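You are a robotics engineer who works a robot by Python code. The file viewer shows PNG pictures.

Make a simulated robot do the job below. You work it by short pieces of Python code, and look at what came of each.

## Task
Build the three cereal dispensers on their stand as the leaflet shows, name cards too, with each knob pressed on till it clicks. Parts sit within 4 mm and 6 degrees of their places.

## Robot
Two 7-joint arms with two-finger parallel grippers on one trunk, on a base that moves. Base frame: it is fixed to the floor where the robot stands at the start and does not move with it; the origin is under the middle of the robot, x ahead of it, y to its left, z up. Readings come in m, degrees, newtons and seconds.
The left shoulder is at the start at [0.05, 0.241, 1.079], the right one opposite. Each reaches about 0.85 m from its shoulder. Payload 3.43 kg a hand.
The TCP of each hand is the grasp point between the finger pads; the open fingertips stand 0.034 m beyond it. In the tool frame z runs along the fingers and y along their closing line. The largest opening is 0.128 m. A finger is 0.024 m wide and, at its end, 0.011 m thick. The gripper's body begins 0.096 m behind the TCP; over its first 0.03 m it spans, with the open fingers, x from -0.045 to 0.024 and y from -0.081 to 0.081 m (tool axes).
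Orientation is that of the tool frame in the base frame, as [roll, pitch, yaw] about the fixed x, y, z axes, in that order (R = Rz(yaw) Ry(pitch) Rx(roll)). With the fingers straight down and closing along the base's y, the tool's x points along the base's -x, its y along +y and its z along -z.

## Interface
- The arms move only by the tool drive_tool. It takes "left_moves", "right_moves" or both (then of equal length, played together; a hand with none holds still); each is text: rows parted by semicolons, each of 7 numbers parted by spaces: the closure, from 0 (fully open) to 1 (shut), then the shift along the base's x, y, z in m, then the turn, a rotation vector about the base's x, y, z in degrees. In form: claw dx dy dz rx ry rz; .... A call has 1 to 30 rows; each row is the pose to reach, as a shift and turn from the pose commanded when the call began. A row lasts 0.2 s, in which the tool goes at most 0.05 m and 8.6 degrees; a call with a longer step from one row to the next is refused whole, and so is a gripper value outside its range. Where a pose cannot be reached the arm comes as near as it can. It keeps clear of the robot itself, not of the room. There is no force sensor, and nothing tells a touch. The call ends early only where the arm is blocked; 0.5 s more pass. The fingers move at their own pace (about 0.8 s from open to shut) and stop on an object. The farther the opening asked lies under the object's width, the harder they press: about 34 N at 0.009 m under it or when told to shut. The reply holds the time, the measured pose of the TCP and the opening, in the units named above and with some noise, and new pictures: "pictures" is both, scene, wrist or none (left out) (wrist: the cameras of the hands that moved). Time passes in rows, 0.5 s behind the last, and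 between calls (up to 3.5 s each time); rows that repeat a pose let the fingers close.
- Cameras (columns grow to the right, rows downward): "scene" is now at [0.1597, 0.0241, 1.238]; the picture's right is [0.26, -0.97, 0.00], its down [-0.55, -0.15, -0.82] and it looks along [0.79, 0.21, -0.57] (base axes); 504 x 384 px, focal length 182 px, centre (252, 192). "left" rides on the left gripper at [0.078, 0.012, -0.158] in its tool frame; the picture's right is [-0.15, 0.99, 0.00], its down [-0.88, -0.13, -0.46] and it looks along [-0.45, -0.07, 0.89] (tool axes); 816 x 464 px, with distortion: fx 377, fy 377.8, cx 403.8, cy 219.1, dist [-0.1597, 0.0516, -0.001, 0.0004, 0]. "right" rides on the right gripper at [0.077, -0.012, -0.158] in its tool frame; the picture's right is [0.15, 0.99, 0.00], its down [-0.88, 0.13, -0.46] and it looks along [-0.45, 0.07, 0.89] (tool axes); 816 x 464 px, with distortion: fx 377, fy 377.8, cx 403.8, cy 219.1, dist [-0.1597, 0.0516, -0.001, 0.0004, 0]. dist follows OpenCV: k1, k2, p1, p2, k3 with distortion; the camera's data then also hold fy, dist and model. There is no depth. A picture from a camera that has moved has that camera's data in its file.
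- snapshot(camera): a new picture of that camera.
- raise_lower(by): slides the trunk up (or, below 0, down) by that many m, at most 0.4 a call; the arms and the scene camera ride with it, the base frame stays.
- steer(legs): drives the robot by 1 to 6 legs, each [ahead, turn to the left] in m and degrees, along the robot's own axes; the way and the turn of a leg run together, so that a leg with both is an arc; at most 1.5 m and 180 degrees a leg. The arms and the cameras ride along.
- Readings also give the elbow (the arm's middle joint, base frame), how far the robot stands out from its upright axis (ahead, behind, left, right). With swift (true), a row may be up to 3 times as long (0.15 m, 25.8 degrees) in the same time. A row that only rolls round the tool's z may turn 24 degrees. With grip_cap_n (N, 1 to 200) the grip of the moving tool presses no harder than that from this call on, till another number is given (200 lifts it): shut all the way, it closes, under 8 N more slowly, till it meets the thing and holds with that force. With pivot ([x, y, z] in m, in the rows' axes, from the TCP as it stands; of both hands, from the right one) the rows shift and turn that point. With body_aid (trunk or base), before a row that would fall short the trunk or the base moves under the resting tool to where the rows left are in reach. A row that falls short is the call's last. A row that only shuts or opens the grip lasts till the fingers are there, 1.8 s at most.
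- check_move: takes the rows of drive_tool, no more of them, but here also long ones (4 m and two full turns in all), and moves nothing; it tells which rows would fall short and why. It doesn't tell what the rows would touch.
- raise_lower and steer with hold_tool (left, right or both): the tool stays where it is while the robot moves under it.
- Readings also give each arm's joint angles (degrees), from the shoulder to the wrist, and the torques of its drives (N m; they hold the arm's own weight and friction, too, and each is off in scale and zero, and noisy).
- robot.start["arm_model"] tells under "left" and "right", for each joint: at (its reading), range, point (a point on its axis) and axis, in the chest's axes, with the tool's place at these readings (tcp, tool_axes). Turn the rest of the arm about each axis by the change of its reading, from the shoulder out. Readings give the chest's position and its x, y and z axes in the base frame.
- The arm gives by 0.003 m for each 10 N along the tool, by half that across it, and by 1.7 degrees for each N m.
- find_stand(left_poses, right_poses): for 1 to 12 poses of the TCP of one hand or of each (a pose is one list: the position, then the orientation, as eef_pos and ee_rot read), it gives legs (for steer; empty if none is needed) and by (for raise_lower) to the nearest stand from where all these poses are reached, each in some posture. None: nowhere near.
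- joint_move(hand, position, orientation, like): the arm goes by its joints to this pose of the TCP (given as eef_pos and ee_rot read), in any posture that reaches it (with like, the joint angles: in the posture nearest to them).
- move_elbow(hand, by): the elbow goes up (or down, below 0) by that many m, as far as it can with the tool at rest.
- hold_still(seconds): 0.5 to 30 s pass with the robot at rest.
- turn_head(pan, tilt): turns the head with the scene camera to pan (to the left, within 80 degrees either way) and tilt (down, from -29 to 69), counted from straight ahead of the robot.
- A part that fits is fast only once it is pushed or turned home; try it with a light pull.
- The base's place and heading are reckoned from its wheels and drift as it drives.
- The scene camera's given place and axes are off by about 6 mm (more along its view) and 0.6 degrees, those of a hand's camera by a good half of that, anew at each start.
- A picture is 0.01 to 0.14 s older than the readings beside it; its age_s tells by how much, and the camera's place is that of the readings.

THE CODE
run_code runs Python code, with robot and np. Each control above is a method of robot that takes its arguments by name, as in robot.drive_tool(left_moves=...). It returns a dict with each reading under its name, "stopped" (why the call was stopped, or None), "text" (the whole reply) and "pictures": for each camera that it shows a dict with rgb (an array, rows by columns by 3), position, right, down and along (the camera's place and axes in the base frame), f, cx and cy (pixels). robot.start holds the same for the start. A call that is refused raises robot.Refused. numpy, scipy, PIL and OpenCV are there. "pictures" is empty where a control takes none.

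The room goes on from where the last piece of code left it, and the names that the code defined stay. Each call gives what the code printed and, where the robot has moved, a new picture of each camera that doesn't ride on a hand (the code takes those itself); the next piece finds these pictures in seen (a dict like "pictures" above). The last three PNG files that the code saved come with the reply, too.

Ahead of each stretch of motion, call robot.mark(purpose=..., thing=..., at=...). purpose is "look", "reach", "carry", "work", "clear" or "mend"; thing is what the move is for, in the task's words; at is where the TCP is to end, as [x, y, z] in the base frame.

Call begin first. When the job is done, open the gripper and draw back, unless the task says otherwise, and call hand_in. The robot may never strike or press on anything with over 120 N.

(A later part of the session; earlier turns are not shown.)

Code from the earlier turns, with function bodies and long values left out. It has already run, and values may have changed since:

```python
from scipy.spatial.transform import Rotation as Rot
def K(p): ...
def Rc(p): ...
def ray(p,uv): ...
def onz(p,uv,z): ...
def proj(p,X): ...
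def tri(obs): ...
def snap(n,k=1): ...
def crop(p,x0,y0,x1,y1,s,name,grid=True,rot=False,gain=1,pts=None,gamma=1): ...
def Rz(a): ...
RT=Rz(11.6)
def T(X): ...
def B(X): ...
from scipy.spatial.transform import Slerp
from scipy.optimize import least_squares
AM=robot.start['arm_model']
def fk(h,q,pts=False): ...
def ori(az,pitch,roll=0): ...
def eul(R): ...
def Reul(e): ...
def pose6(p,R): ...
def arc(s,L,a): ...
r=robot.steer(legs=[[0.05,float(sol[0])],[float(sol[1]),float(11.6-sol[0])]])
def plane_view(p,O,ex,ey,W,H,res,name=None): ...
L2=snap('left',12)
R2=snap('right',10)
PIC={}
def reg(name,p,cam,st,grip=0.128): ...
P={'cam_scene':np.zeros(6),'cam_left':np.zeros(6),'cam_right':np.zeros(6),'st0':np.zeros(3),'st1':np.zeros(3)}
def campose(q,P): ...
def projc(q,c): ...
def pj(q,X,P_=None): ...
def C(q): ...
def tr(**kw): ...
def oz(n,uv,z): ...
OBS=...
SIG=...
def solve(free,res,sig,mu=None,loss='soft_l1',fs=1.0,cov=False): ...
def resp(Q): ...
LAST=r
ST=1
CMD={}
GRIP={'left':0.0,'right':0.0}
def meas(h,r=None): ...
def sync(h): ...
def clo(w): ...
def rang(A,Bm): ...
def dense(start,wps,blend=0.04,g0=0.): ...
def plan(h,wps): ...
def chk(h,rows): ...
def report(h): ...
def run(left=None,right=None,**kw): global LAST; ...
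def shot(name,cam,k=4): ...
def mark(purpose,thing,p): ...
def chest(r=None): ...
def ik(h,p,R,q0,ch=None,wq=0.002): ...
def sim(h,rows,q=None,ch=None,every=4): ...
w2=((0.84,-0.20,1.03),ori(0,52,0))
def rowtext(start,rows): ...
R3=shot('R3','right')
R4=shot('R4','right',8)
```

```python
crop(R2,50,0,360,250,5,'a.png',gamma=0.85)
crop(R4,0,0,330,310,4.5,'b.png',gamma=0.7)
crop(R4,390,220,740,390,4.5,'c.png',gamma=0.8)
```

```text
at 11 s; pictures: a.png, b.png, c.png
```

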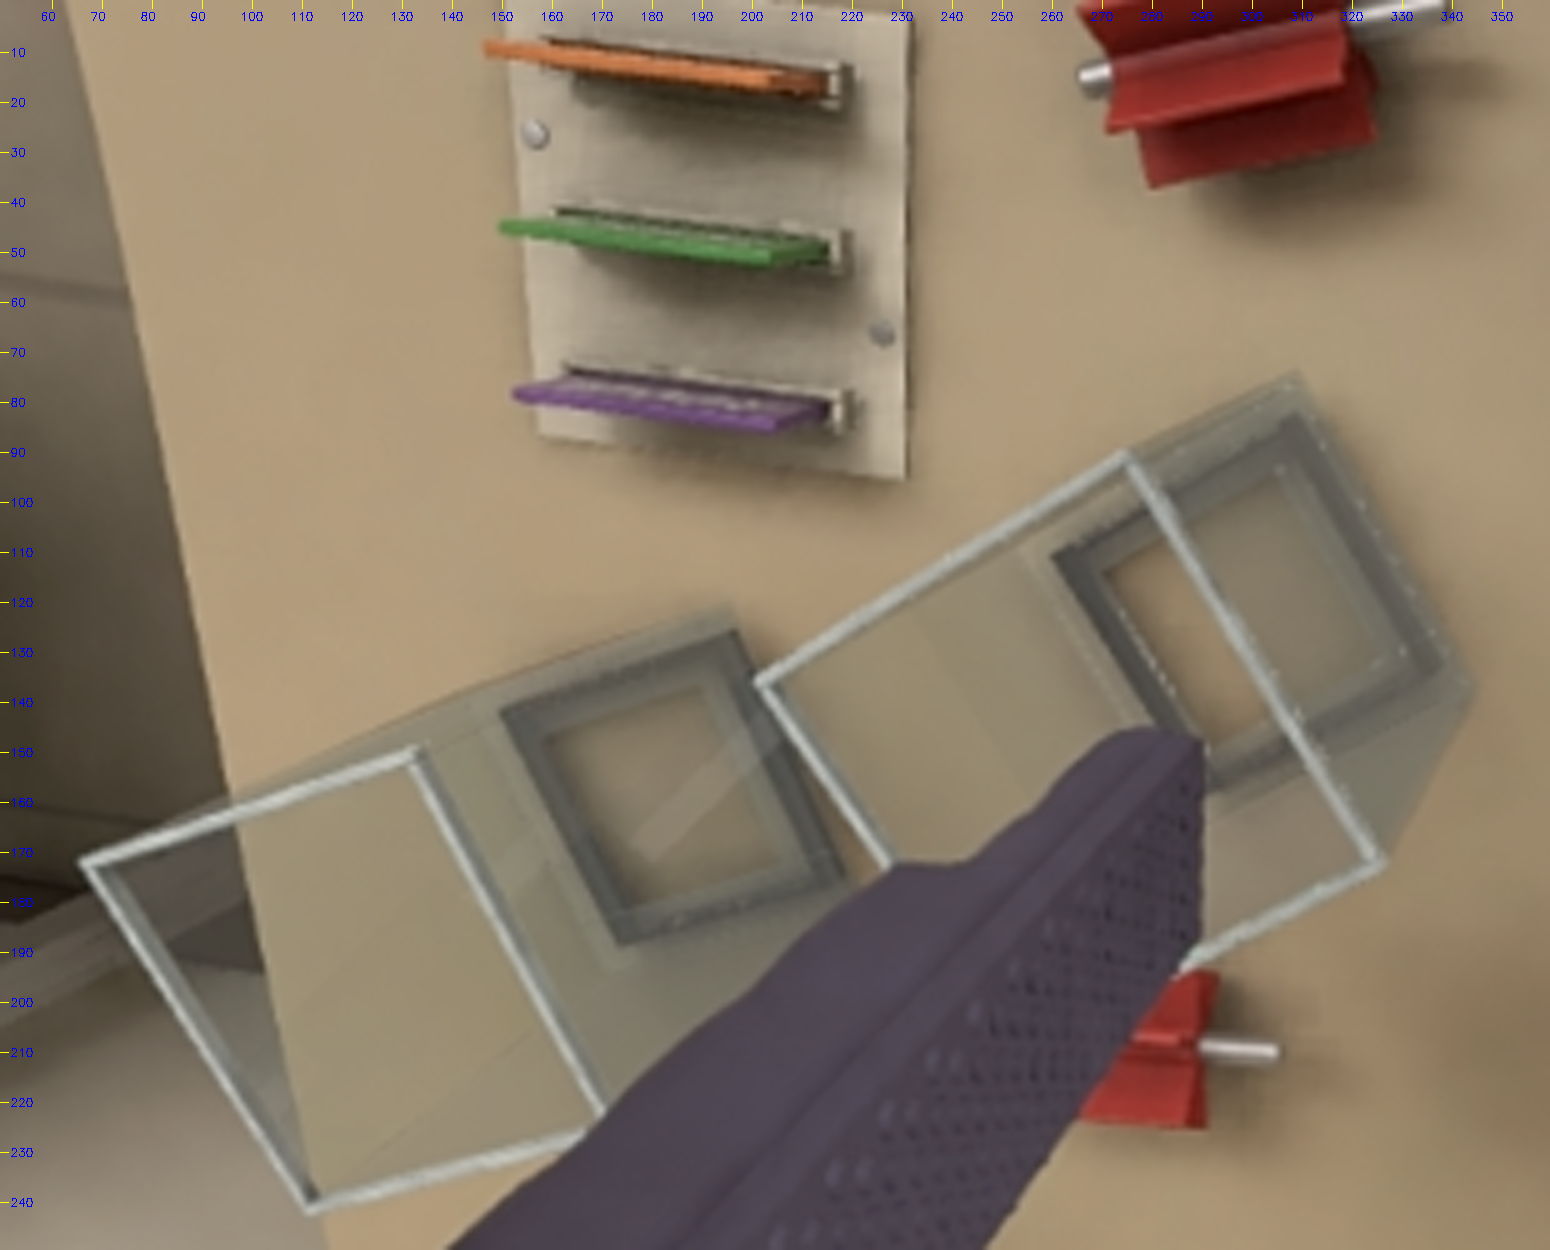

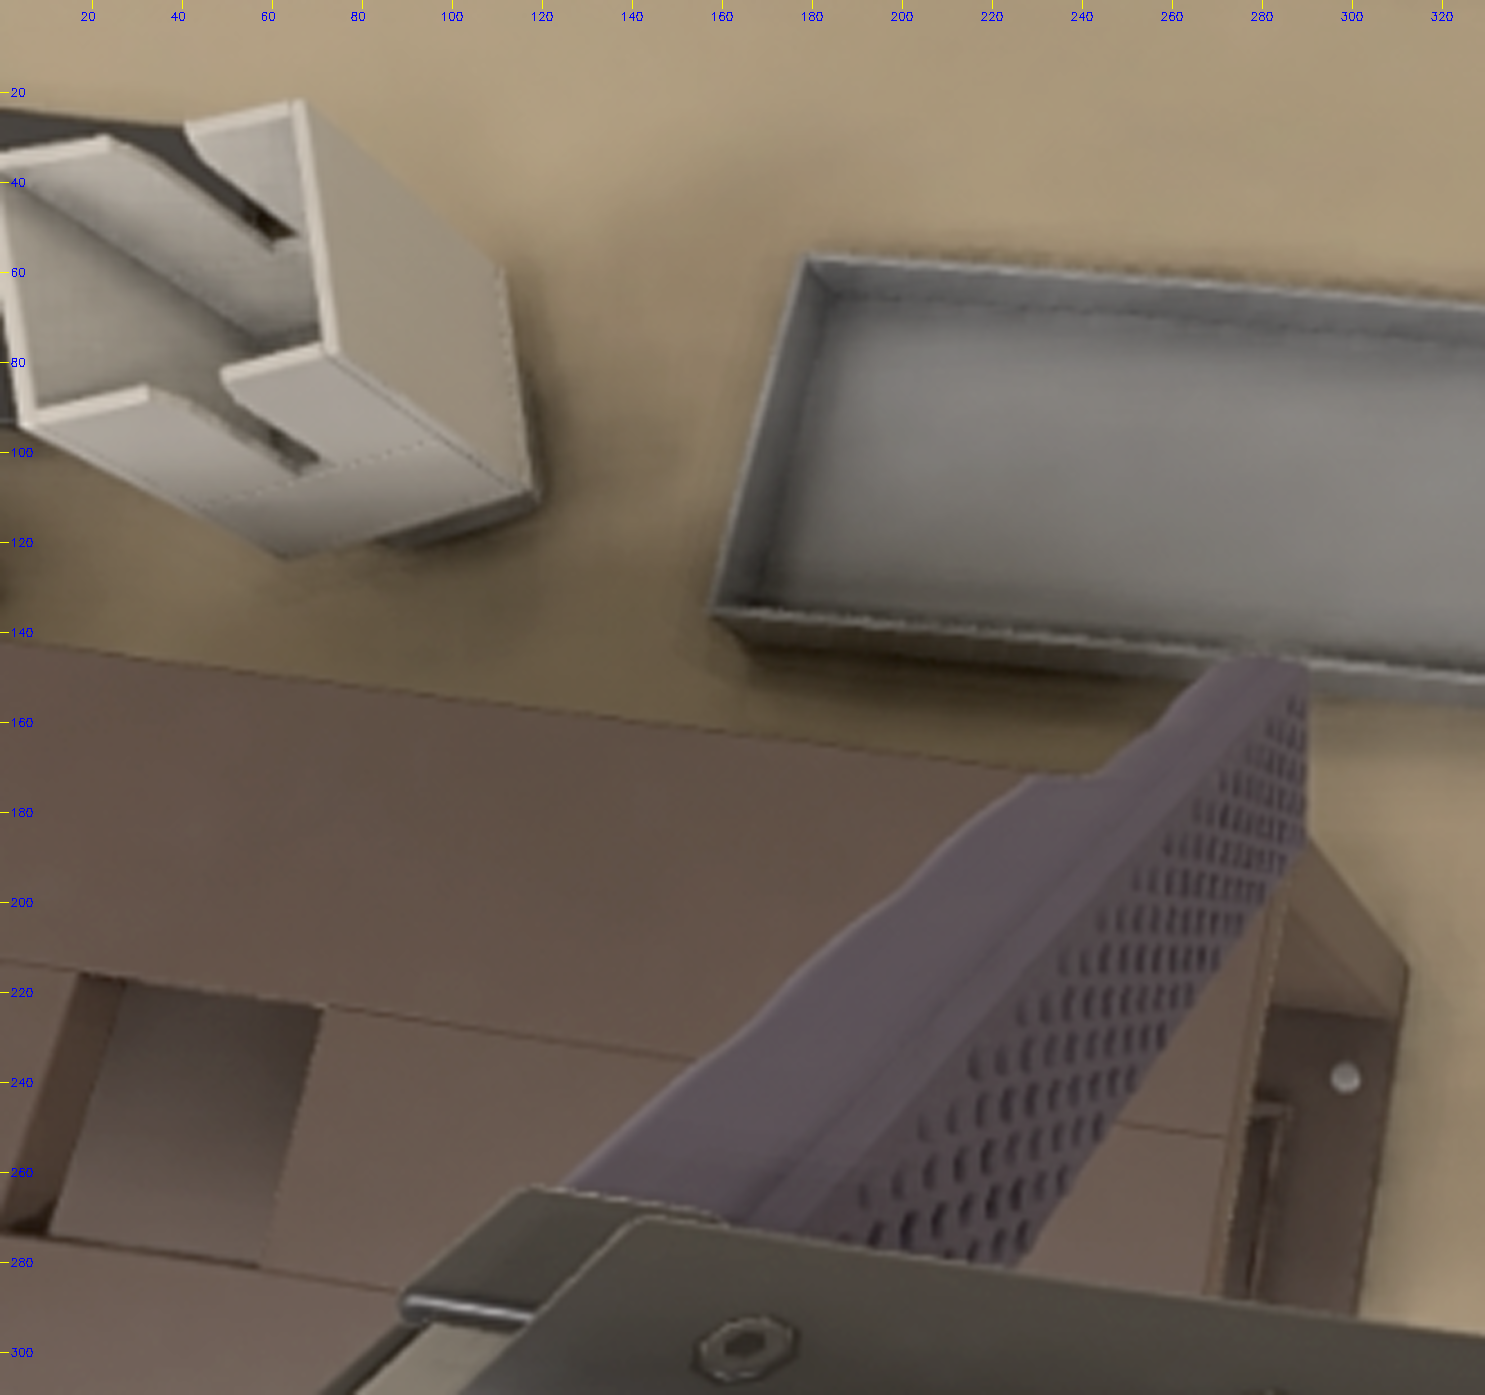

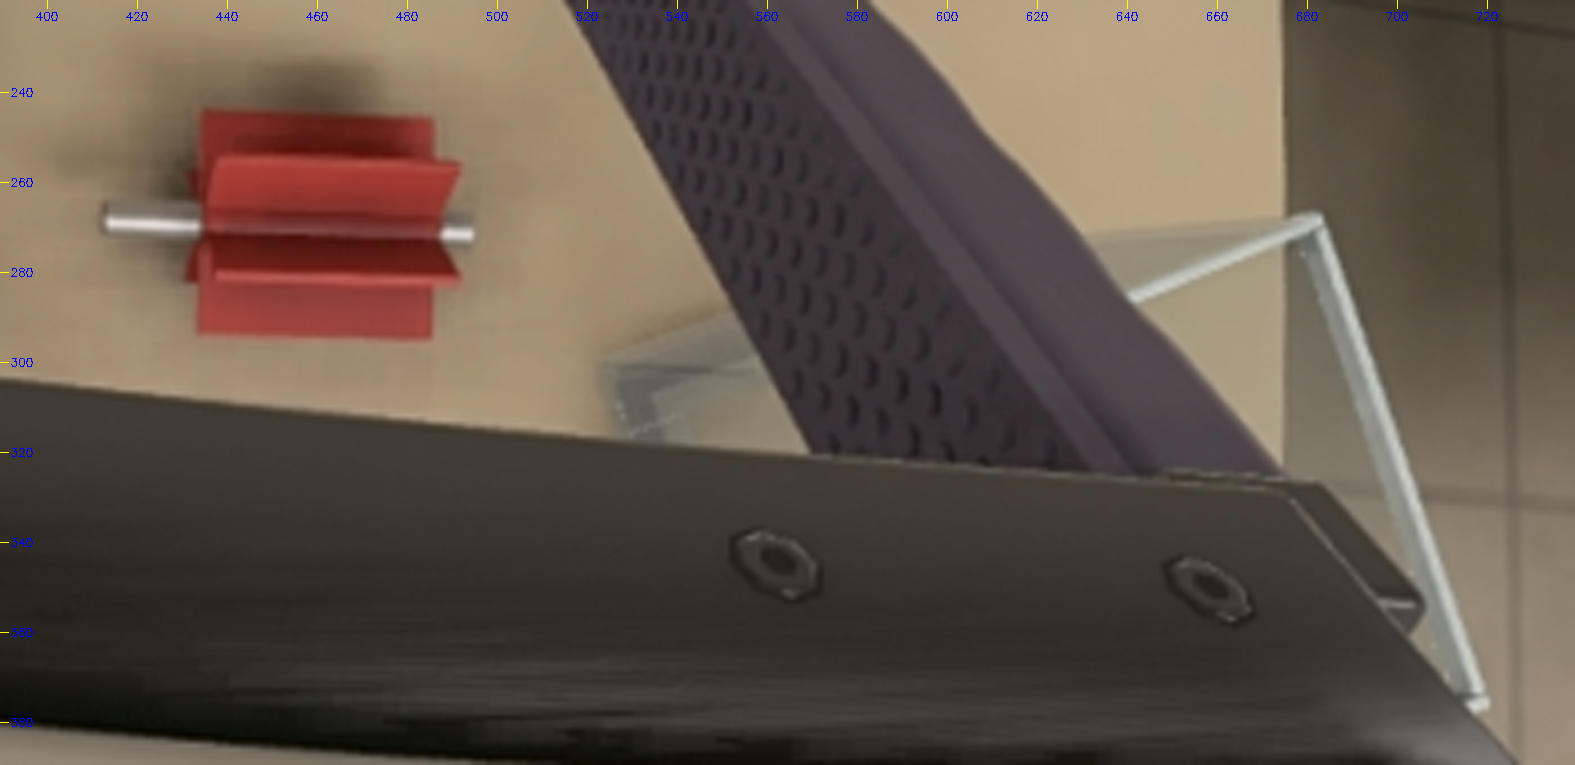

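```python
def add(pic,x0,y0,s,**kw):
    for k,(X,Y) in kw.items(): OBS.setdefault(k,{})[pic]=(x0+X/s-.5,y0+Y/s-.5)
add('R4',140,0,3.7,trBL=(143,210),trBR=(1101,297),trFR=(1079,598),trFL=(66,502),trFRb=(1072,617),knobA=(924,78),lid2BL=(1205,296),lid2BR=(1465,273),lid2FR=(1533,521),lid2FL=(1266,555))
add('R3',360,0,5,scrR=(111,206),baseFR=(62,240),topFR=(257,314),lowFR=(217,292),topBR=(979,430),hRFR=(539,97),hRBR=(775,142),trFR=(856,828),trBR=(1152,846),trFRb=(825,804),knobA=(1408,666),lid2BL=(1128,949),pad3l=(466,769),pad3s=(432,1068))
add('R3',210,100,5,hop2l=(889,197),hop2f=(470,447),hop2r=(725,791),hop2b=(1109,578),hop3l=(1177,941),rs1=(509,602),rs2=(373,867),rkBL=(644,588),rkBR=(626,888),rkFR=(251,878),coR=(291,907),cgR=(431,910),cpR=(570,913),coL=(284,692),cgL=(431,701),cpL=(578,709),knobB=(1348,746))
add('R2',50,0,5,hop2f=(1128,449),hop2r=(754,682),hop2l=(1387,862),hop3f=(417,746),hop3r=(78,862),hop3b=(310,1216),rs1=(882,333),rs2=(536,134),rkBL=(908,479),rkBR=(540,434),coR=(484,48),cgR=(499,226),cpR=(514,393),coL=(770,79),cgL=(769,258),cpL=(776,424),pad3l=(1279,1051))
add('R4',0,0,4.5,hRBL=(78,972),hRBR=(322,1007),hRFR=(260,1268),scrBR=(1345,1078),h3BR=(302,99),h3FR=(337,355),h3FL=(23,430))
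add('R4',390,220,4.5,pad3l=(103,216),pad3s=(474,229),hop3b=(1321,210),hop3r=(1490,707))
add('R2',370,120,4.5,baseFR=(131,82),lowFR=(105,266),lowFL=(1380,468),hoRb=(217,293),hoRa=(529,343),hoLb=(1089,435),hoLa=(1333,474))
add('L2',110,130,4,baseFR=(275,203),baseFL=(1256,67),lowFR=(146,368),lowFL=(1283,228),hoRb=(188,377),hoRa=(413,347),hoLb=(917,284),hoLa=(1194,250))
add('S2',160,95,8,topBR=(1270,154),trBR=(1380,184),trFR=(1440,317),lowFR=(1322,548),lowFL=(108,532),baseFR=(1243,784),knobA=(1216,93),h3BR=(531,57))
add('S2',0,0,3,hop2l=(1095,461),hop2f=(1223,545),hop2r=(1297,481),hop2b=(1174,411),hop3l=(1275,386),hop3f=(1392,459),hop3r=(1477,424),hop3b=(1358,360),lid2BL=(1023,352),lid2BR=(1087,343),lid2FR=(1132,384),lid2FL=(1066,398))
add('L2',0,0,2,knobB=(183,600),hop2l=(146,479),hop2b=(94,557))
add('R0',260,180,5,rs1=(466,431),rkBL=(498,523),rkFL=(455,218),rkFR=(117,235))
def bundle(pics=None,show=True,noise=True):
    ks=[k for k,o in OBS.items() if len(o)>=2]
    for k in ks: P['p_'+k]=tr(**OBS[k])[0]
    by={}
    for k in ks:
        for n,uv in OBS[k].items(): by.setdefault(n,[]).append((k,uv))
    def resp(Q): return np.concatenate([((pj(n,np.array([Q['p_'+k] for k,_ in l]),Q)-np.array([uv for _,uv in l]))/0.4).ravel() for n,l in by.items()])
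    fr=['cam_scene','cam_left','cam_right']+[k for k in P if k.startswith('st') and k[2:].isdigit() and k!='st1']
    for k in fr:
        if k not in SIG: SIG[k]=np.array([.01,.01,.015])
    for n in by:
        P.setdefault('e_'+n,np.zeros(6));SIG['e_'+n]=np.r_[[.0004]*3,[.0012]*3];fr.append('e_'+n)
    sd=solve(fr+['p_'+k for k in ks],resp,SIG,cov=True)
    for k in fr:
        if not k.startswith('e_'): print(k,P[k],sd[k])
    if show:
        for k in ks: print(k,*tr(**OBS[k]))
bundle()
```

```text
cam_scene [ 0.0025 -0.0062  0.0029  0.0077 -0.0071 -0.0033] [0.0017 0.002  0.0016 0.0026 0.0022 0.0024]
cam_left [-0.0021  0.0019 -0.0048  0.0016  0.0015 -0.0031] [0.0021 0.0015 0.0016 0.0022 0.0022 0.0024]
cam_right [ 0.0029  0.0059 -0.0033 -0.0017 -0.0075 -0.002 ] [0.0008 0.0009 0.0016 0.0015 0.0015 0.0022]
st0 [0.0022 0.0027 0.0033] [0.0016 0.001  0.0018]
scrR [ 0.7244 -0.1027  0.7449] [ 0.2 -0.2 -0.1  0.  -0.4 -0.6  0.  -0.4  0.5  0.   0.2 -0.3 -0.3 -0.5]
scrL [0.7229 0.2856 0.7428] [ 0.  -0.3  0.1 -0.2  0.1 -0.1]
topFL [0.7365 0.2965 0.8891] [-0.3  0.3 -0.1  0.4 -0.2 -0.2 -0.8  0.1 -0.2  0.1]
topFR [ 0.738  -0.1133  0.8926] [ 0.1  0.7  0.4 -0.5 -0.7  1.1  0.6  0.3 -0.2 -1.3]
topBL [0.9023 0.2988 0.8848] [ 0.1 -0.  -0.  -0.   0.2 -0.2]
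hLFL [0.7857 0.2487 0.8899] [-0.8  0.2 -0.5  0.6 -0.4  0.1  0.2 -0.3]
hLFR [0.7885 0.2001 0.8871] [-0.5  0.7 -0.2  0.3]
hLBL [0.8353 0.2496 0.888 ] [ 0.2 -0.3  0.1 -0.1]
hLBR [0.836  0.2001 0.888 ] [ 0.3 -0.5  0.2 -0.2]
hRFR [ 0.771  -0.0475  0.9326] [ 19.8   8.6  -9.6   7.2  -1.7  -9.8   2.3 -26.9  84.5  39.4]
hRFL [ 0.7866 -0.0149  0.8909] [0.2 0.3 0.1 0.1]
hRBR [ 0.8075 -0.0525  0.9482] [ 16.5   9.5   2.1 -13.4   0.9 -21.5  75.3  45. ]
hRBL [ 0.8088 -0.003   0.9421] [ 20.2   8.3  -0.9 -11.5  69.5  40. ]
hop1far [0.6867 0.1534 0.9011] [ 0.3  0.1 -0.   0.5 -0.1  0.   0.2 -0.2 -0.1  0.1  0.2  0.2]
hop1r [0.5963 0.1035 0.8995] [-0.4 -0.1  0.7  1.8 -0.2  0.2  0.8  0.4  0.1  0.1  0.   0.9]
hop1n [0.5468 0.1947 0.8979] [ 0.6  0.8 -0.4 -0.4 -0.2 -0.2 -1.2 -0.2  0.1  0.7 -0.4 -0.5]
lidFL [0.572  0.0293 0.7451] [-0.1  0.  -0.1 -0.2 -0.3 -0.2 -0.4  0.1 -0.1 -0.2]
lidFR [ 0.581  -0.0744  0.7454] [ 0.1 -0.2 -0.2 -0.   0.3 -0.5 -0.2 -0.  -0.2 -0.1]
lidBR [ 0.6841 -0.0656  0.7467] [ 0.1 -0.1 -0.2 -0.3  0.5  0.3  0.2 -0.7  0.  -0.4  0.  -0.2]
lidBL [0.6755 0.0382 0.7455] [-0.2 -0.1 -0.1 -0.1  0.1 -0.1 -0.5 -0.3  0.  -0.2]
hous1a [0.5895 0.2986 0.8372] [ 0.  -0.1  0.8  0.1 -0.  -0.1 -0.9  0.1]
trBR [ 1.1004 -0.2476  0.7465] [-0.7 -1.1 -0.7  0.2  0.1  0. ]
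trFR [ 0.9822 -0.2505  0.7525] [-1.5 -1.6 -0.3 -0.   0.6  0.2]
trFRb [ 0.9837 -0.2527  0.7265] [-0.8 -0.9 -0.7  0.6]
knobA [ 1.1785 -0.172   0.7499] [-0.3  0.2  0.5  0.1  0.1  0.1]
lid2BL [ 1.1087 -0.2862  0.7446] [-0.5 -0.6 -0.2  0.1  0.1  0.1]
lid2BR [ 1.1441 -0.3898  0.7381] [-0. -0.  0.  0.]
lid2FR [ 1.0426 -0.4175  0.7423] [-0.3 -0.2  0.1  0. ]
lid2FL [ 1.0104 -0.3184  0.7427] [ 0.4  0.4 -0.2 -0.1]
baseFR [ 0.7145 -0.1134  0.7416] [ 0.8 -0.1  0.2  0.1 -0.4 -0.4  0.   0.1]
lowFR [ 0.7385 -0.1145  0.8473] [ 0.5  0.1  0.4 -0.7 -0.   0.5  0.1  0.1]
topBR [ 0.9022 -0.1138  0.8874] [ 0.4 -0.4  0.2  0.1]
pad3l [ 0.8474 -0.2434  0.7586] [ 0.3  0.4 -0.7 -0.6 -1.4 -0.5]
pad3s [ 0.8566 -0.3429  0.7572] [-0.2  0.3 -0.4 -0.3]
hop2l [ 0.7249 -0.1903  0.8999] [ 0.7 -0.6 -0.5  1.2  0.6 -0.6  0.4 -2.3]
hop2f [ 0.642  -0.2528  0.8982] [-0.5 -0.3 -0.9 -0.1 -0.5 -0.2]
hop2r [ 0.7031 -0.3348  0.9015] [-0.2 -0.4 -0.2  0.4  0.1  0.1]
hop2b [ 0.7861 -0.275   0.8998] [-0.1  0.1 -0.1  0.  -0.1  0.1]
hop3l [ 0.825  -0.3805  0.8985] [-0.  0. -0. -0.]
rs1 [ 0.6471 -0.3751  0.7424] [ 0.1  0.1  0.4 -0.2 -0.1  0.1]
rs2 [ 0.6042 -0.4787  0.7429] [ 0.   0.1  0.1 -0. ]
rkBL [ 0.6887 -0.3684  0.7407] [-0.   0.1  0.1  0.  -0.  -0. ]
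rkBR [ 0.6898 -0.4874  0.7386] [ 0.   0.1  0.1 -0. ]
rkFR [ 0.5632 -0.4849  0.7422] [-0.1 -0.3 -0.2  0.2]
coR [ 0.5824 -0.4682  0.7794] [ 0.  0.  0. -0.]
cgR [ 0.6263 -0.4682  0.7789] [ 0.1  0.1  0.2 -0.1]
cpR [ 0.6705 -0.4681  0.7786] [ 0.1  0.1  0.2 -0.1]
coL [ 0.5817 -0.3932  0.7721] [ 0.  0.  0. -0.]
cgL [ 0.6262 -0.3906  0.7784] [ 0.1  0.3  0.4 -0.1]
cpL [ 0.6697 -0.3891  0.7808] [-0. -0. -0.  0.]
knobB [ 0.9328 -0.4091  0.7539] [ 0.2 -0.  -0.1 -0.2]
hop3f [ 0.7284 -0.4195  0.9029] [-0.3 -0.3 -0.2 -0.1]
hop3r [ 0.773  -0.5174  0.9015] [ 0.7  0.3  1.3  0.5 -0.1  0.2]
hop3b [ 0.8681 -0.478   0.8983] [-0.1 -1.1  0.1 -0.5 -0.1 -0.3]
h3BR [1.0595 0.1897 0.8324] [-0.7 -0.7  0.1  0.2]
lowFL [0.7356 0.2968 0.8466] [ 0.   0.4 -0.2 -0.2 -0.   0.1]
hoRb [ 0.7358 -0.0841  0.8641] [-0.   0.2 -0.  -0.1]
hoRa [0.7357 0.004  0.8628] [ 0.  -0.1  0.   0.1]
hoLb [0.7349 0.1795 0.8618] [ 0.  -0.2  0.   0.2]
hoLa [0.7345 0.2682 0.8602] [ 0.  -0.1  0.   0.1]
at 11 s; pictures: none, as the robot has not moved
```

```python
for k in ('hRBL','hRBR','hRFR'): OBS[k.replace('hR','hM')]={'R4':OBS[k].pop('R4')}
add('L2',110,130,4,hMBL=(783,611),hMBR=(641,624),hMFL=(745,488))
add('R2',370,120,4.5,hMBR=(665,721),hMFR=(717,580))
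add('S2',160,95,8,hMBL=(648,251),hMBR=(788,252),hMFL=(642,336),hMFR=(785,338))
bundle()
for k in P:
    if k.startswith('e_'): print(k,P[k])
```

```text
cam_scene [-0.0001  0.0053  0.0062  0.0145 -0.0098 -0.0005] [0.0015 0.0017 0.0015 0.0024 0.0021 0.0023]
cam_left [ 0.0038 -0.0017 -0.0022  0.0018  0.0051  0.0003] [0.0018 0.0014 0.0016 0.0022 0.0022 0.0023]
cam_right [-0.0003  0.0009  0.0015 -0.0038 -0.0036  0.0036] [0.0007 0.0008 0.0015 0.0015 0.0014 0.0022]
st0 [-0.0051  0.0001  0.0037] [0.0013 0.001  0.0018]
scrR [ 0.7267 -0.1025  0.7271] [ 0.3 -0.1  0.  -0.  -0.  -0.3  0.  -0.3  0.5  0.2  0.2 -0.1 -0.4 -0.2]
scrL [0.7258 0.2943 0.7267] [ 0.1 -0.3  0.1 -0.2  0.1 -0. ]
topFL [0.7396 0.305  0.8757] [-0.4  0.2 -0.3  0.1 -0.  -0.2 -0.7  0.  -0.1  0.1]
topFR [ 0.7399 -0.1137  0.8781] [ 0.1  0.7  0.3 -0.4 -0.7  0.9  1.2  0.3  0.  -0.4]
topBL [0.9082 0.307  0.8728] [ 0.1 -0.1  0.   0.1  0.3 -0.2]
hLFL [0.7898 0.2559 0.8766] [-0.7  0.2 -0.3  0.7 -0.3  0.1  0.2 -0.5]
hLFR [0.7921 0.2064 0.8742] [-0.4  0.6 -0.2  0.3]
hLBL [0.8398 0.2568 0.8758] [ 0.3 -0.4  0.1 -0.2]
hLBR [0.8405 0.2063 0.8755] [ 0.3 -0.5  0.2 -0.2]
hRFR [ 0.7899 -0.0648  0.8764] [ 0.2  0.   0.1  0.3  0.3  0.2  0.3 -0.5]
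hRFL [ 0.7902 -0.0137  0.8767] [0.4 0.5 0.2 0.2]
hRBR [ 0.8411 -0.0648  0.8758] [-0.3  0.1 -0.1 -0.  -0.3 -0.1]
hRBL [ 0.8396 -0.0139  0.8767] [-0.1 -0.1 -0.  -0. ]
hop1far [0.6885 0.1586 0.8872] [ 0.1 -0.1 -0.1  0.3  0.1 -0.   0.3 -0.2 -0.1 -0.   0.1  0.1]
hop1r [0.5958 0.1076 0.8851] [-0.5 -0.3  0.4  1.6 -0.1  0.   0.8  0.3  0.2 -0.1 -0.1  0.8]
hop1n [0.5452 0.2009 0.8838] [ 0.3  0.7 -0.8 -0.6 -0.  -0.4 -1.4 -0.4  0.1  0.4 -0.6 -0.7]
lidFL [0.5711 0.0324 0.7276] [-0.2  0.1 -0.  -0.1 -0.4 -0.1 -0.4  0.1 -0.1 -0.1]
lidFR [ 0.5801 -0.0734  0.7278] [ 0.2 -0.1  0.   0.1  0.2 -0.4 -0.1 -0.  -0.1 -0. ]
lidBR [ 0.6856 -0.0647  0.7289] [ 0.2  0.  -0.2 -0.3  0.5  0.4  0.2 -0.6  0.1 -0.3  0.2  0. ]
lidBL [0.6769 0.0414 0.7283] [-0.2 -0.1 -0.  -0.1  0.   0.  -0.4 -0.3  0.1 -0.1]
hous1a [0.5893 0.3076 0.8228] [-0.2  0.1  0.7  0.   0.1 -0.1 -0.8  0.1]
trBR [ 1.1096 -0.2496  0.7326] [-0.1 -0.5 -0.5 -0.1  0.  -0. ]
trFR [ 0.989  -0.252   0.7382] [-0.4 -0.7  0.  -0.5  0.4  0.1]
trFRb [ 0.9895 -0.2534  0.7147] [-0.2 -0.2 -0.2  0.1]
knobA [ 1.1893 -0.173   0.7367] [ 0.1  0.7  0.9 -0.1  0.1  0.1]
lid2BL [ 1.118  -0.2891  0.7305] [-0.  -0.1  0.  -0.1  0.1  0. ]
lid2BR [ 1.1539 -0.3949  0.7235] [ 0.  0. -0. -0.]
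lid2FR [ 1.0502 -0.4227  0.7271] [-0.1 -0.1  0.1  0. ]
lid2FL [ 1.0179 -0.3212  0.7277] [ 0.9  0.8 -0.4 -0.1]
baseFR [ 0.7165 -0.1132  0.724 ] [ 0.6  0.1  0.4  0.3 -0.4 -0.2  0.   0.2]
lowFR [ 0.7406 -0.1147  0.832 ] [ 0.6  0.7  0.9 -0.6 -0.1  0.4  0.1  0.2]
topBR [ 0.9061 -0.1138  0.8753] [ 0.2 -0.2  0.1  0.1]
pad3l [ 0.8513 -0.2445  0.7431] [ 0.3 -0.3  0.3  0.1  0.7  0.4]
pad3s [ 0.8596 -0.3439  0.7459] [ 0.1 -0.2  0.3  0.2]
hop2l [ 0.7264 -0.1923  0.8854] [ 0.8  0.2  0.   1.3  0.4 -0.5  0.3 -2.5]
hop2f [ 0.6415 -0.256   0.883 ] [-0.5  0.4 -0.4 -0.3 -0.6 -0.2]
hop2r [ 0.7037 -0.3397  0.8866] [-0.2 -0.   0.1  0.4  0.   0.1]
hop2b [ 0.7887 -0.2784  0.8855] [-0.1  0.3 -0.3  0.1 -0.3  0.1]
hop3l [ 0.8281 -0.3863  0.8842] [-0.1  0.1 -0.1 -0. ]
rs1 [ 0.6474 -0.3817  0.721 ] [ 0.1  0.2  0.2 -0.1 -0.   0. ]
rs2 [ 0.6032 -0.487   0.7222] [-0.  -0.1 -0.1  0. ]
rkBL [ 0.6901 -0.375   0.7194] [-0.   0.1 -0.1  0.1  0.1 -0.1]
rkBR [ 0.6909 -0.4963  0.7177] [-0.1 -0.2 -0.2  0.1]
rkFR [ 0.5611 -0.4943  0.7203] [-0.1 -0.3 -0.2  0.2]
coR [ 0.5808 -0.4759  0.7601] [-0.  -0.  -0.1  0. ]
cgR [ 0.6257 -0.4762  0.7595] [ 0.  0.  0. -0.]
cpR [ 0.6709 -0.4764  0.759 ] [-0. -0. -0.  0.]
coL [ 0.5803 -0.3997  0.7519] [ 0.   0.1  0.1 -0. ]
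cgL [ 0.6257 -0.3973  0.7583] [ 0.1  0.3  0.3 -0.2]
cpL [ 0.6703 -0.3958  0.7609] [-0.  -0.1 -0.1  0. ]
knobB [ 0.9408 -0.418   0.7332] [-0.1  0.   0.   0.1]
hop3f [ 0.7291 -0.4258  0.8882] [-0.3 -0.3 -0.2 -0.1]
hop3r [ 0.7731 -0.5238  0.8884] [ 0.4  0.2  0.2 -0.   0.2  0. ]
hop3b [ 0.8714 -0.4857  0.8839] [-0.4 -0.6 -0.1 -0.2 -0.2 -0.2]
h3BR [1.0724 0.1968 0.8197] [ 0.4  0.4 -0.1 -0.1]
lowFL [0.7387 0.3054 0.8324] [ 0.1  0.3 -0.1 -0.2  0.1  0.1]
hoRb [ 0.7382 -0.0844  0.8485] [-0.   0.2 -0.  -0.2]
hoRa [0.7383 0.0057 0.8475] [ 0.  -0.1  0.   0.1]
hoLb [0.7378 0.1853 0.8474] [ 0.  -0.2  0.   0.2]
hoLa [0.7375 0.276  0.8462] [ 0.  -0.1  0.   0.1]
hMBL [0.8399 0.1211 0.8766] [ 0.2 -0.  -0.  -0.1 -0.  -0.1]
hMBR [0.8393 0.0702 0.8776] [-0.2  0.3  0.4 -0.2 -0.2 -0.   0.1 -0.2]
hMFR [0.7895 0.0703 0.8775] [-1.4 -0.5 -0.1  0.3  0.3  0.4]
hMFL [0.7903 0.1203 0.8773] [-0.4  0.6 -0.2  0.3]
e_S0 [-0.0001  0.     -0.0001 -0.0002 -0.0002  0.0002]
e_L0 [-0.      0.0001  0.     -0.0004 -0.0005  0.0004]
e_R0 [ 0.      0.0001 -0.0001  0.      0.0008 -0.0005]
e_S2 [ 0.0001 -0.      0.0001  0.0006 -0.     -0.0002]
e_L2 [ 0.0001 -0.0001 -0.0001  0.0005  0.0008 -0.0004]
e_R2 [ 0.     -0.      0.0005 -0.0003 -0.0008  0.0008]
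e_R3 [-0.0001  0.      0.      0.0005 -0.0005  0.0001]
e_R4 [ 0.0001 -0.0001 -0.0003 -0.0004  0.0004 -0.0002]
at 11 s; pictures: none, as the robot has not moved
```

```python
MOUNT={}
for h,n,rr in (('right','R4',LAST),('left','L0',robot.start)):
    p,R=meas(h,rr);q=PIC[n]
    MOUNT[h]=(R.T@(q['o0']-p),R.T@q['R0']);print(h,MOUNT[h])
p,R=meas('right',robot.start);q=PIC['R0'];print(R.T@(q['o0']-p),R.T@q['R0'])
def toolcam(h,P_=None,base=None):
    P_=P_ or P;c=P_['cam_'+h];o,R=MOUNT[h]
    o2=o+R@c[:3];R2=R@Rot.from_rotvec(c[3:]).as_matrix()
    q=dict(base if base is not None else PIC['R4' if h=='right' else 'L0']);q.update(position=o2,right=R2[:,0],down=R2[:,1],along=R2[:,2]);return q
for h,n in (('right','R4'),('left','L0')):
    tc=toolcam(h);pts=[]
    for sy in (-1,1):
        for x in (-.012,.012):
            for z in np.arange(0.034,-0.07,-0.01): pts.append((x,sy*.064,z))
    crop(PIC[n],180,120,660,330,3.3,h+'.png',pts=proj(tc,pts),gamma=.7)
```

```text
right (array([ 0.0772, -0.0123, -0.1597]), array([[ 0.1469, -0.8807, -0.4504],
       [ 0.9891,  0.1303,  0.068 ],
       [-0.0012, -0.4555,  0.8902]]))
left (array([ 0.0789,  0.0108, -0.1573]), array([[-0.147 , -0.8803, -0.4511],
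       [ 0.9891, -0.1316, -0.0655],
       [-0.0017, -0.4558,  0.8901]]))
[ 0.0783 -0.0113 -0.1585] [[ 0.144  -0.8813 -0.4502]
 [ 0.9896  0.1287  0.0645]
 [ 0.0011 -0.4548  0.8906]]
at 11 s; pictures: right.png, left.png
```

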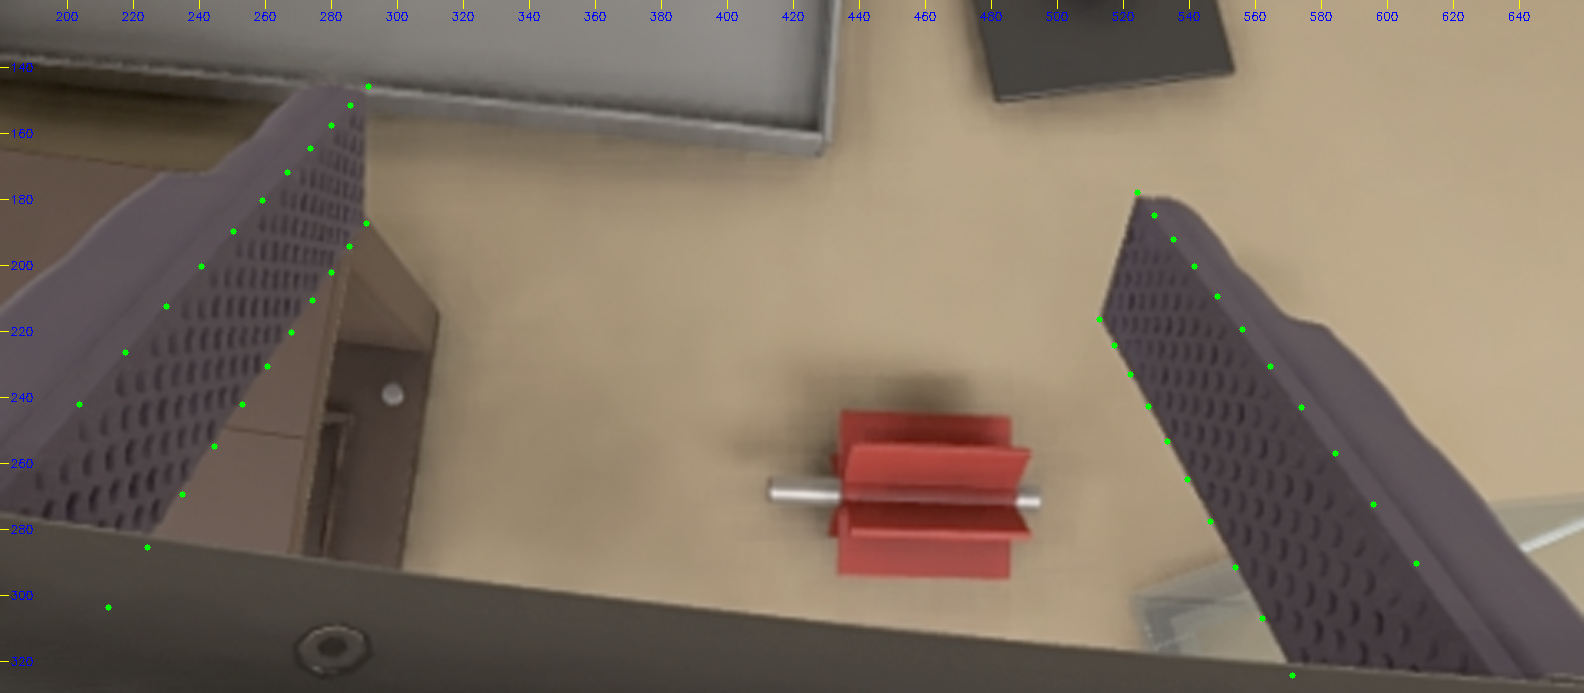

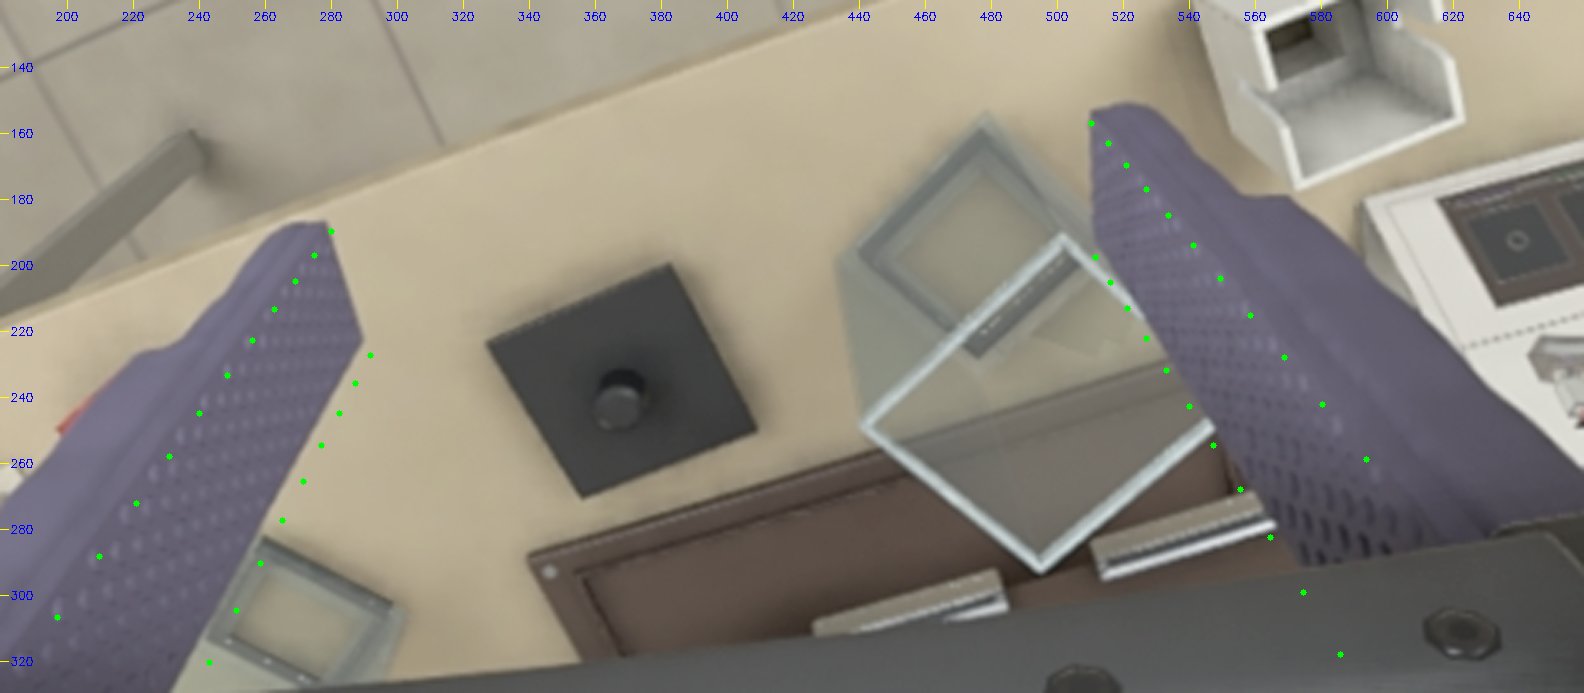

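```python
def ortho(M):
    U,_,Vt=np.linalg.svd(M);return U@Vt
MOUNT['right']=(np.array([0.0775,-0.0117,-0.1583]),ortho(np.array([[0.1455,-0.8808,-0.4506],[0.9894,0.1295,0.0663],[0,-0.4554,0.8903]])))
MOUNT['left']=(np.array([0.0778,0.0115,-0.1580]),ortho(np.array([[-0.1455,-0.8808,-0.4506],[0.9894,-0.1295,-0.0663],[0,-0.4554,0.8903]])))
TIP={'right':[(290.2,148),(290.3,186),(524.2,179),(513.3,216)],'left':[(278.5,186.5),(289.7,222),(510,153),(511.3,191)]}
P['fing']=np.array([0.0112,0.034,0.0]);SIG['fing']=np.array([.001,.0006,.0004]);MU={'fing':np.array([0.0112,0.034,0.0])}
def resfing(Q):
    w,z,x0=Q['fing'];out=[]
    X=np.array([(x0+w,-.064,z),(x0-w,-.064,z),(x0+w,.064,z),(x0-w,.064,z)])
    for h in TIP:
        tc=toolcam(h,Q);out.append(((projc(tc,(X-tc['position'])@Rc(tc))-np.array(TIP[h]))/0.6).ravel())
    return np.concatenate(out)
def bundle(show=True):
    ks=[k for k,o in OBS.items() if len(o)>=2]
    for k in ks: P['p_'+k]=tr(**OBS[k])[0]
    by={}
    for k in ks:
        for n,uv in OBS[k].items(): by.setdefault(n,[]).append((k,uv))
    def resp(Q): return np.concatenate([((pj(n,np.array([Q['p_'+k] for k,_ in l]),Q)-np.array([uv for _,uv in l]))/0.4).ravel() for n,l in by.items()]+[resfing(Q)])
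    fr=['cam_scene','cam_left','cam_right','fing']+[k for k in P if k.startswith('st') and k[2:].isdigit() and k!='st1']
    for k in fr:
        if k not in SIG: SIG[k]=np.array([.01,.01,.015])
    for n in by:
        P.setdefault('e_'+n,np.zeros(6));SIG['e_'+n]=np.r_[[.0003]*3,[.0008]*3];fr.append('e_'+n)
    sd=solve(fr+['p_'+k for k in ks],resp,SIG,MU,cov=True)
    for k in fr:
        if not k.startswith('e_'): print(k,P[k],sd[k])
    print('finger res',np.round(resfing(P)*.6,1))
    if show:
        for k in ks: print(k,tr(**OBS[k])[0],np.abs(tr(**OBS[k])[1]).max(),end=' | ')
bundle()
```

```text
cam_scene [-0.0001  0.0044  0.0065  0.0147 -0.009   0.001 ] [0.001  0.0013 0.0009 0.0021 0.0017 0.0015]
cam_left [ 0.0039 -0.0003 -0.001   0.0022  0.0039  0.0021] [0.0005 0.0006 0.0007 0.0017 0.0018 0.0014]
cam_right [-0.0005  0.0012  0.0014 -0.0036 -0.0036  0.0054] [0.0003 0.0005 0.0007 0.0012 0.0009 0.0012]
fing [0.0112 0.034  0.0002] [0.0001 0.0005 0.0003]
st0 [-0.005   0.0008  0.0034] [0.0007 0.0007 0.0015]
finger res [-0.1 -0.2 -0.6  0.6  0.   0.3  0.3 -0.6  0.4 -0.3  0.1 -0.3 -0.1  0.3 -0.4  0.6]
scrR [ 0.7268 -0.1025  0.728 ] 0.5 | scrL [0.7264 0.2934 0.7282] 0.3 | topFL [0.7402 0.3042 0.8769] 0.6 | topFR [ 0.74   -0.1137  0.8789] 1.2 | topBL [0.9077 0.3057 0.8744] 0.2 | hLFL [0.7903 0.2551 0.8777] 0.7 | hLFR [0.7925 0.2057 0.8751] 0.6 | hLBL [0.84   0.2559 0.8769] 0.4 | hLBR [0.8406 0.2055 0.8765] 0.5 | hRFR [ 0.79   -0.065   0.8771] 0.6 | hRFL [ 0.7904 -0.014   0.8774] 0.5 | hRBR [ 0.8411 -0.0651  0.8765] 0.3 | hRBL [ 0.8397 -0.0142  0.8775] 0.1 | hop1far [0.6891 0.1582 0.8881] 0.3 | hop1r [0.5965 0.1076 0.8859] 1.6 | hop1n [0.5462 0.2008 0.8847] 1.4 | lidFL [0.5716 0.0326 0.7287] 0.4 | lidFR [ 0.5805 -0.0731  0.7288] 0.4 | lidBR [ 0.6858 -0.0647  0.7299] 0.5 |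 lidBL [0.6772 0.0414 0.7296] 0.4 | hous1a [0.5903 0.3069 0.8241] 0.9 | trBR [ 1.1089 -0.2499  0.7335] 0.5 | trFR [ 0.9885 -0.2521  0.7391] 0.7 | trFRb [ 0.9887 -0.2533  0.7163] 0.2 | knobA [ 1.1887 -0.1736  0.7376] 0.8 | lid2BL [ 1.1173 -0.2894  0.7314] 0.2 | lid2BR [ 1.1529 -0.3951  0.7243] 0.1 | lid2FR [ 1.0493 -0.4226  0.7279] 0.1 | lid2FL [ 1.0171 -0.3212  0.7286] 1.0 | baseFR [ 0.7165 -0.1132  0.725 ] 0.6 | lowFR [ 0.7406 -0.1148  0.8327] 0.9 | topBR [ 0.906  -0.1141  0.8759] 0.2 | pad3l [ 0.851  -0.2444  0.744 ] 0.8 | pad3s [ 0.8591 -0.3434  0.7472] 0.3 | hop2l [ 0.7264 -0.1922  0.8859] 2.4 | hop2f [ 0.6415 -0.2557  0.8836] 0.6 | hop2r [ 0.7035 -0.3394  0.8871] 0.4 | hop2b [ 0.7884 -0.2783  0.8861] 0.3 | hop3l [ 0.8277 -0.3862  0.8847] 0.1 | rs1 [ 0.6473 -0.3814  0.7213] 0.2 | rs2 [ 0.603  -0.4867  0.7222] 0.1 | rkBL [ 0.69   -0.3747  0.7197] 0.1 | rkBR [ 0.6905 -0.496   0.7179] 0.2 | rkFR [ 0.5608 -0.4939  0.7204] 0.3 | coR [ 0.5805 -0.4755  0.7602] 0.1 | cgR [ 0.6255 -0.4758  0.7597] 0.0 | cpR [ 0.6706 -0.476   0.7593] 0.0 | coL [ 0.5801 -0.3994  0.7521] 0.1 | cgL [ 0.6255 -0.397   0.7586] 0.3 | cpL [ 0.6701 -0.3955  0.7613] 0.1 | knobB [ 0.9398 -0.4177  0.7343] 0.2 | hop3f [ 0.7288 -0.4255  0.8886] 0.3 | hop3r [ 0.7724 -0.5232  0.8888] 0.5 | hop3b [ 0.8706 -0.4852  0.8844] 0.6 | h3BR [1.0725 0.1957 0.8206] 0.4 | lowFL [0.7392 0.3046 0.8337] 0.3 | hoRb [ 0.7384 -0.0845  0.8491] 0.2 | hoRa [0.7386 0.0056 0.8483] 0.1 | hoLb [0.7383 0.1848 0.8485] 0.2 | hoLa [0.7381 0.2752 0.8475] 0.1 | hMBL [0.8402 0.1205 0.8773] 0.1 | hMBR [0.8396 0.0697 0.8783] 0.5 | hMFR [0.7899 0.0699 0.8782] 1.5 | hMFL [0.7906 0.1198 0.8781] 0.6 |
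at 11 s; pictures: none, as the robot has not moved
```

```python
def cp(x0,y0,s): return lambda X,Y:(x0+X/s-.5,y0+Y/s-.5)
for k in ('trFL','trFR','trBR','trBL'): print(k,oz('R4',OBS[k]['R4'],0.737))
for k in ('trFR','trBR'): print(k,oz('R3',OBS[k]['R3'],0.737))
print('bottom',oz('R4',cp(140,0,3.7)(100,538),0.715),oz('R4',OBS['trFRb']['R4'],.715),oz('R3',OBS['trFRb']['R3'],.715))
c=cp(360,0,5);print('rim R3 outer',oz('R3',c(138,155),.729),'inner',oz('R3',c(153,146),.729))
c=cp(0,0,4.5);print('rim R4 outer',oz('R4',c(1293,1102),.729),'inner',oz('R4',c(1279,1117),.729),'screw',oz('R4',c(1345,1078),.728),'wall foot',oz('R4',c(1270,1005),.725),oz('R4',c(1398,1020),.725))
c=cp(110,130,4);print('rim L2 outer',oz('L2',c(1207,117),.729),'inner',oz('L2',c(1194,129),.729),oz('L2',c(338,240),.729))
c=cp(370,120,4.5);print('rim R2 outer',oz('R2',c(184,140),.729),'inner',oz('R2',c(199,152),.729))
c=cp(160,95,8);print('rim S2',oz('S2',c(1168,738),.729),oz('S2',c(1183,748),.729))
c=cp(320,80,5);print('rim L0',oz('L0',c(183,1075),.729),oz('L0',c(170,1063),.729))
crop(R3,365,0,425,70,14,'a.png',gamma=.55)
crop(R4,260,205,320,295,12,'b.png',gamma=.5)
crop(L2,370,140,440,210,14,'c.png',gamma=.55)
```

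```text
trFL [0.9769 0.1051 0.737 ]
trFR [ 0.9884 -0.2529  0.737 ]
trBR [ 1.1059 -0.2497  0.737 ]
trBL [1.094  0.1086 0.737 ]
trFR [ 0.9902 -0.2537  0.737 ]
trBR [ 1.1072 -0.2489  0.737 ]
bottom [0.9722 0.1029 0.715 ] [ 0.9889 -0.2537  0.715 ] [ 0.9897 -0.2535  0.715 ]
rim R3 outer [ 0.7328 -0.0889  0.729 ] inner [ 0.7364 -0.0861  0.729 ]
rim R4 outer [ 0.8609 -0.089   0.729 ] inner [ 0.8564 -0.0859  0.729 ] screw [ 0.8693 -0.1018  0.728 ] wall foot [ 0.8869 -0.0772  0.725 ] [ 0.8875 -0.1131  0.725 ]
rim L2 outer [0.7327 0.2826 0.729 ] inner [0.7369 0.277  0.729 ] [ 0.7359 -0.0872  0.729 ]
rim R2 outer [ 0.7321 -0.093   0.729 ] inner [ 0.7354 -0.0873  0.729 ]
rim S2 [ 0.7363 -0.0855  0.729 ] [ 0.7315 -0.0908  0.729 ]
rim L0 [ 0.7364 -0.0861  0.729 ] [ 0.7295 -0.0885  0.729 ]
at 11 s; pictures: a.png, b.png, c.png
```

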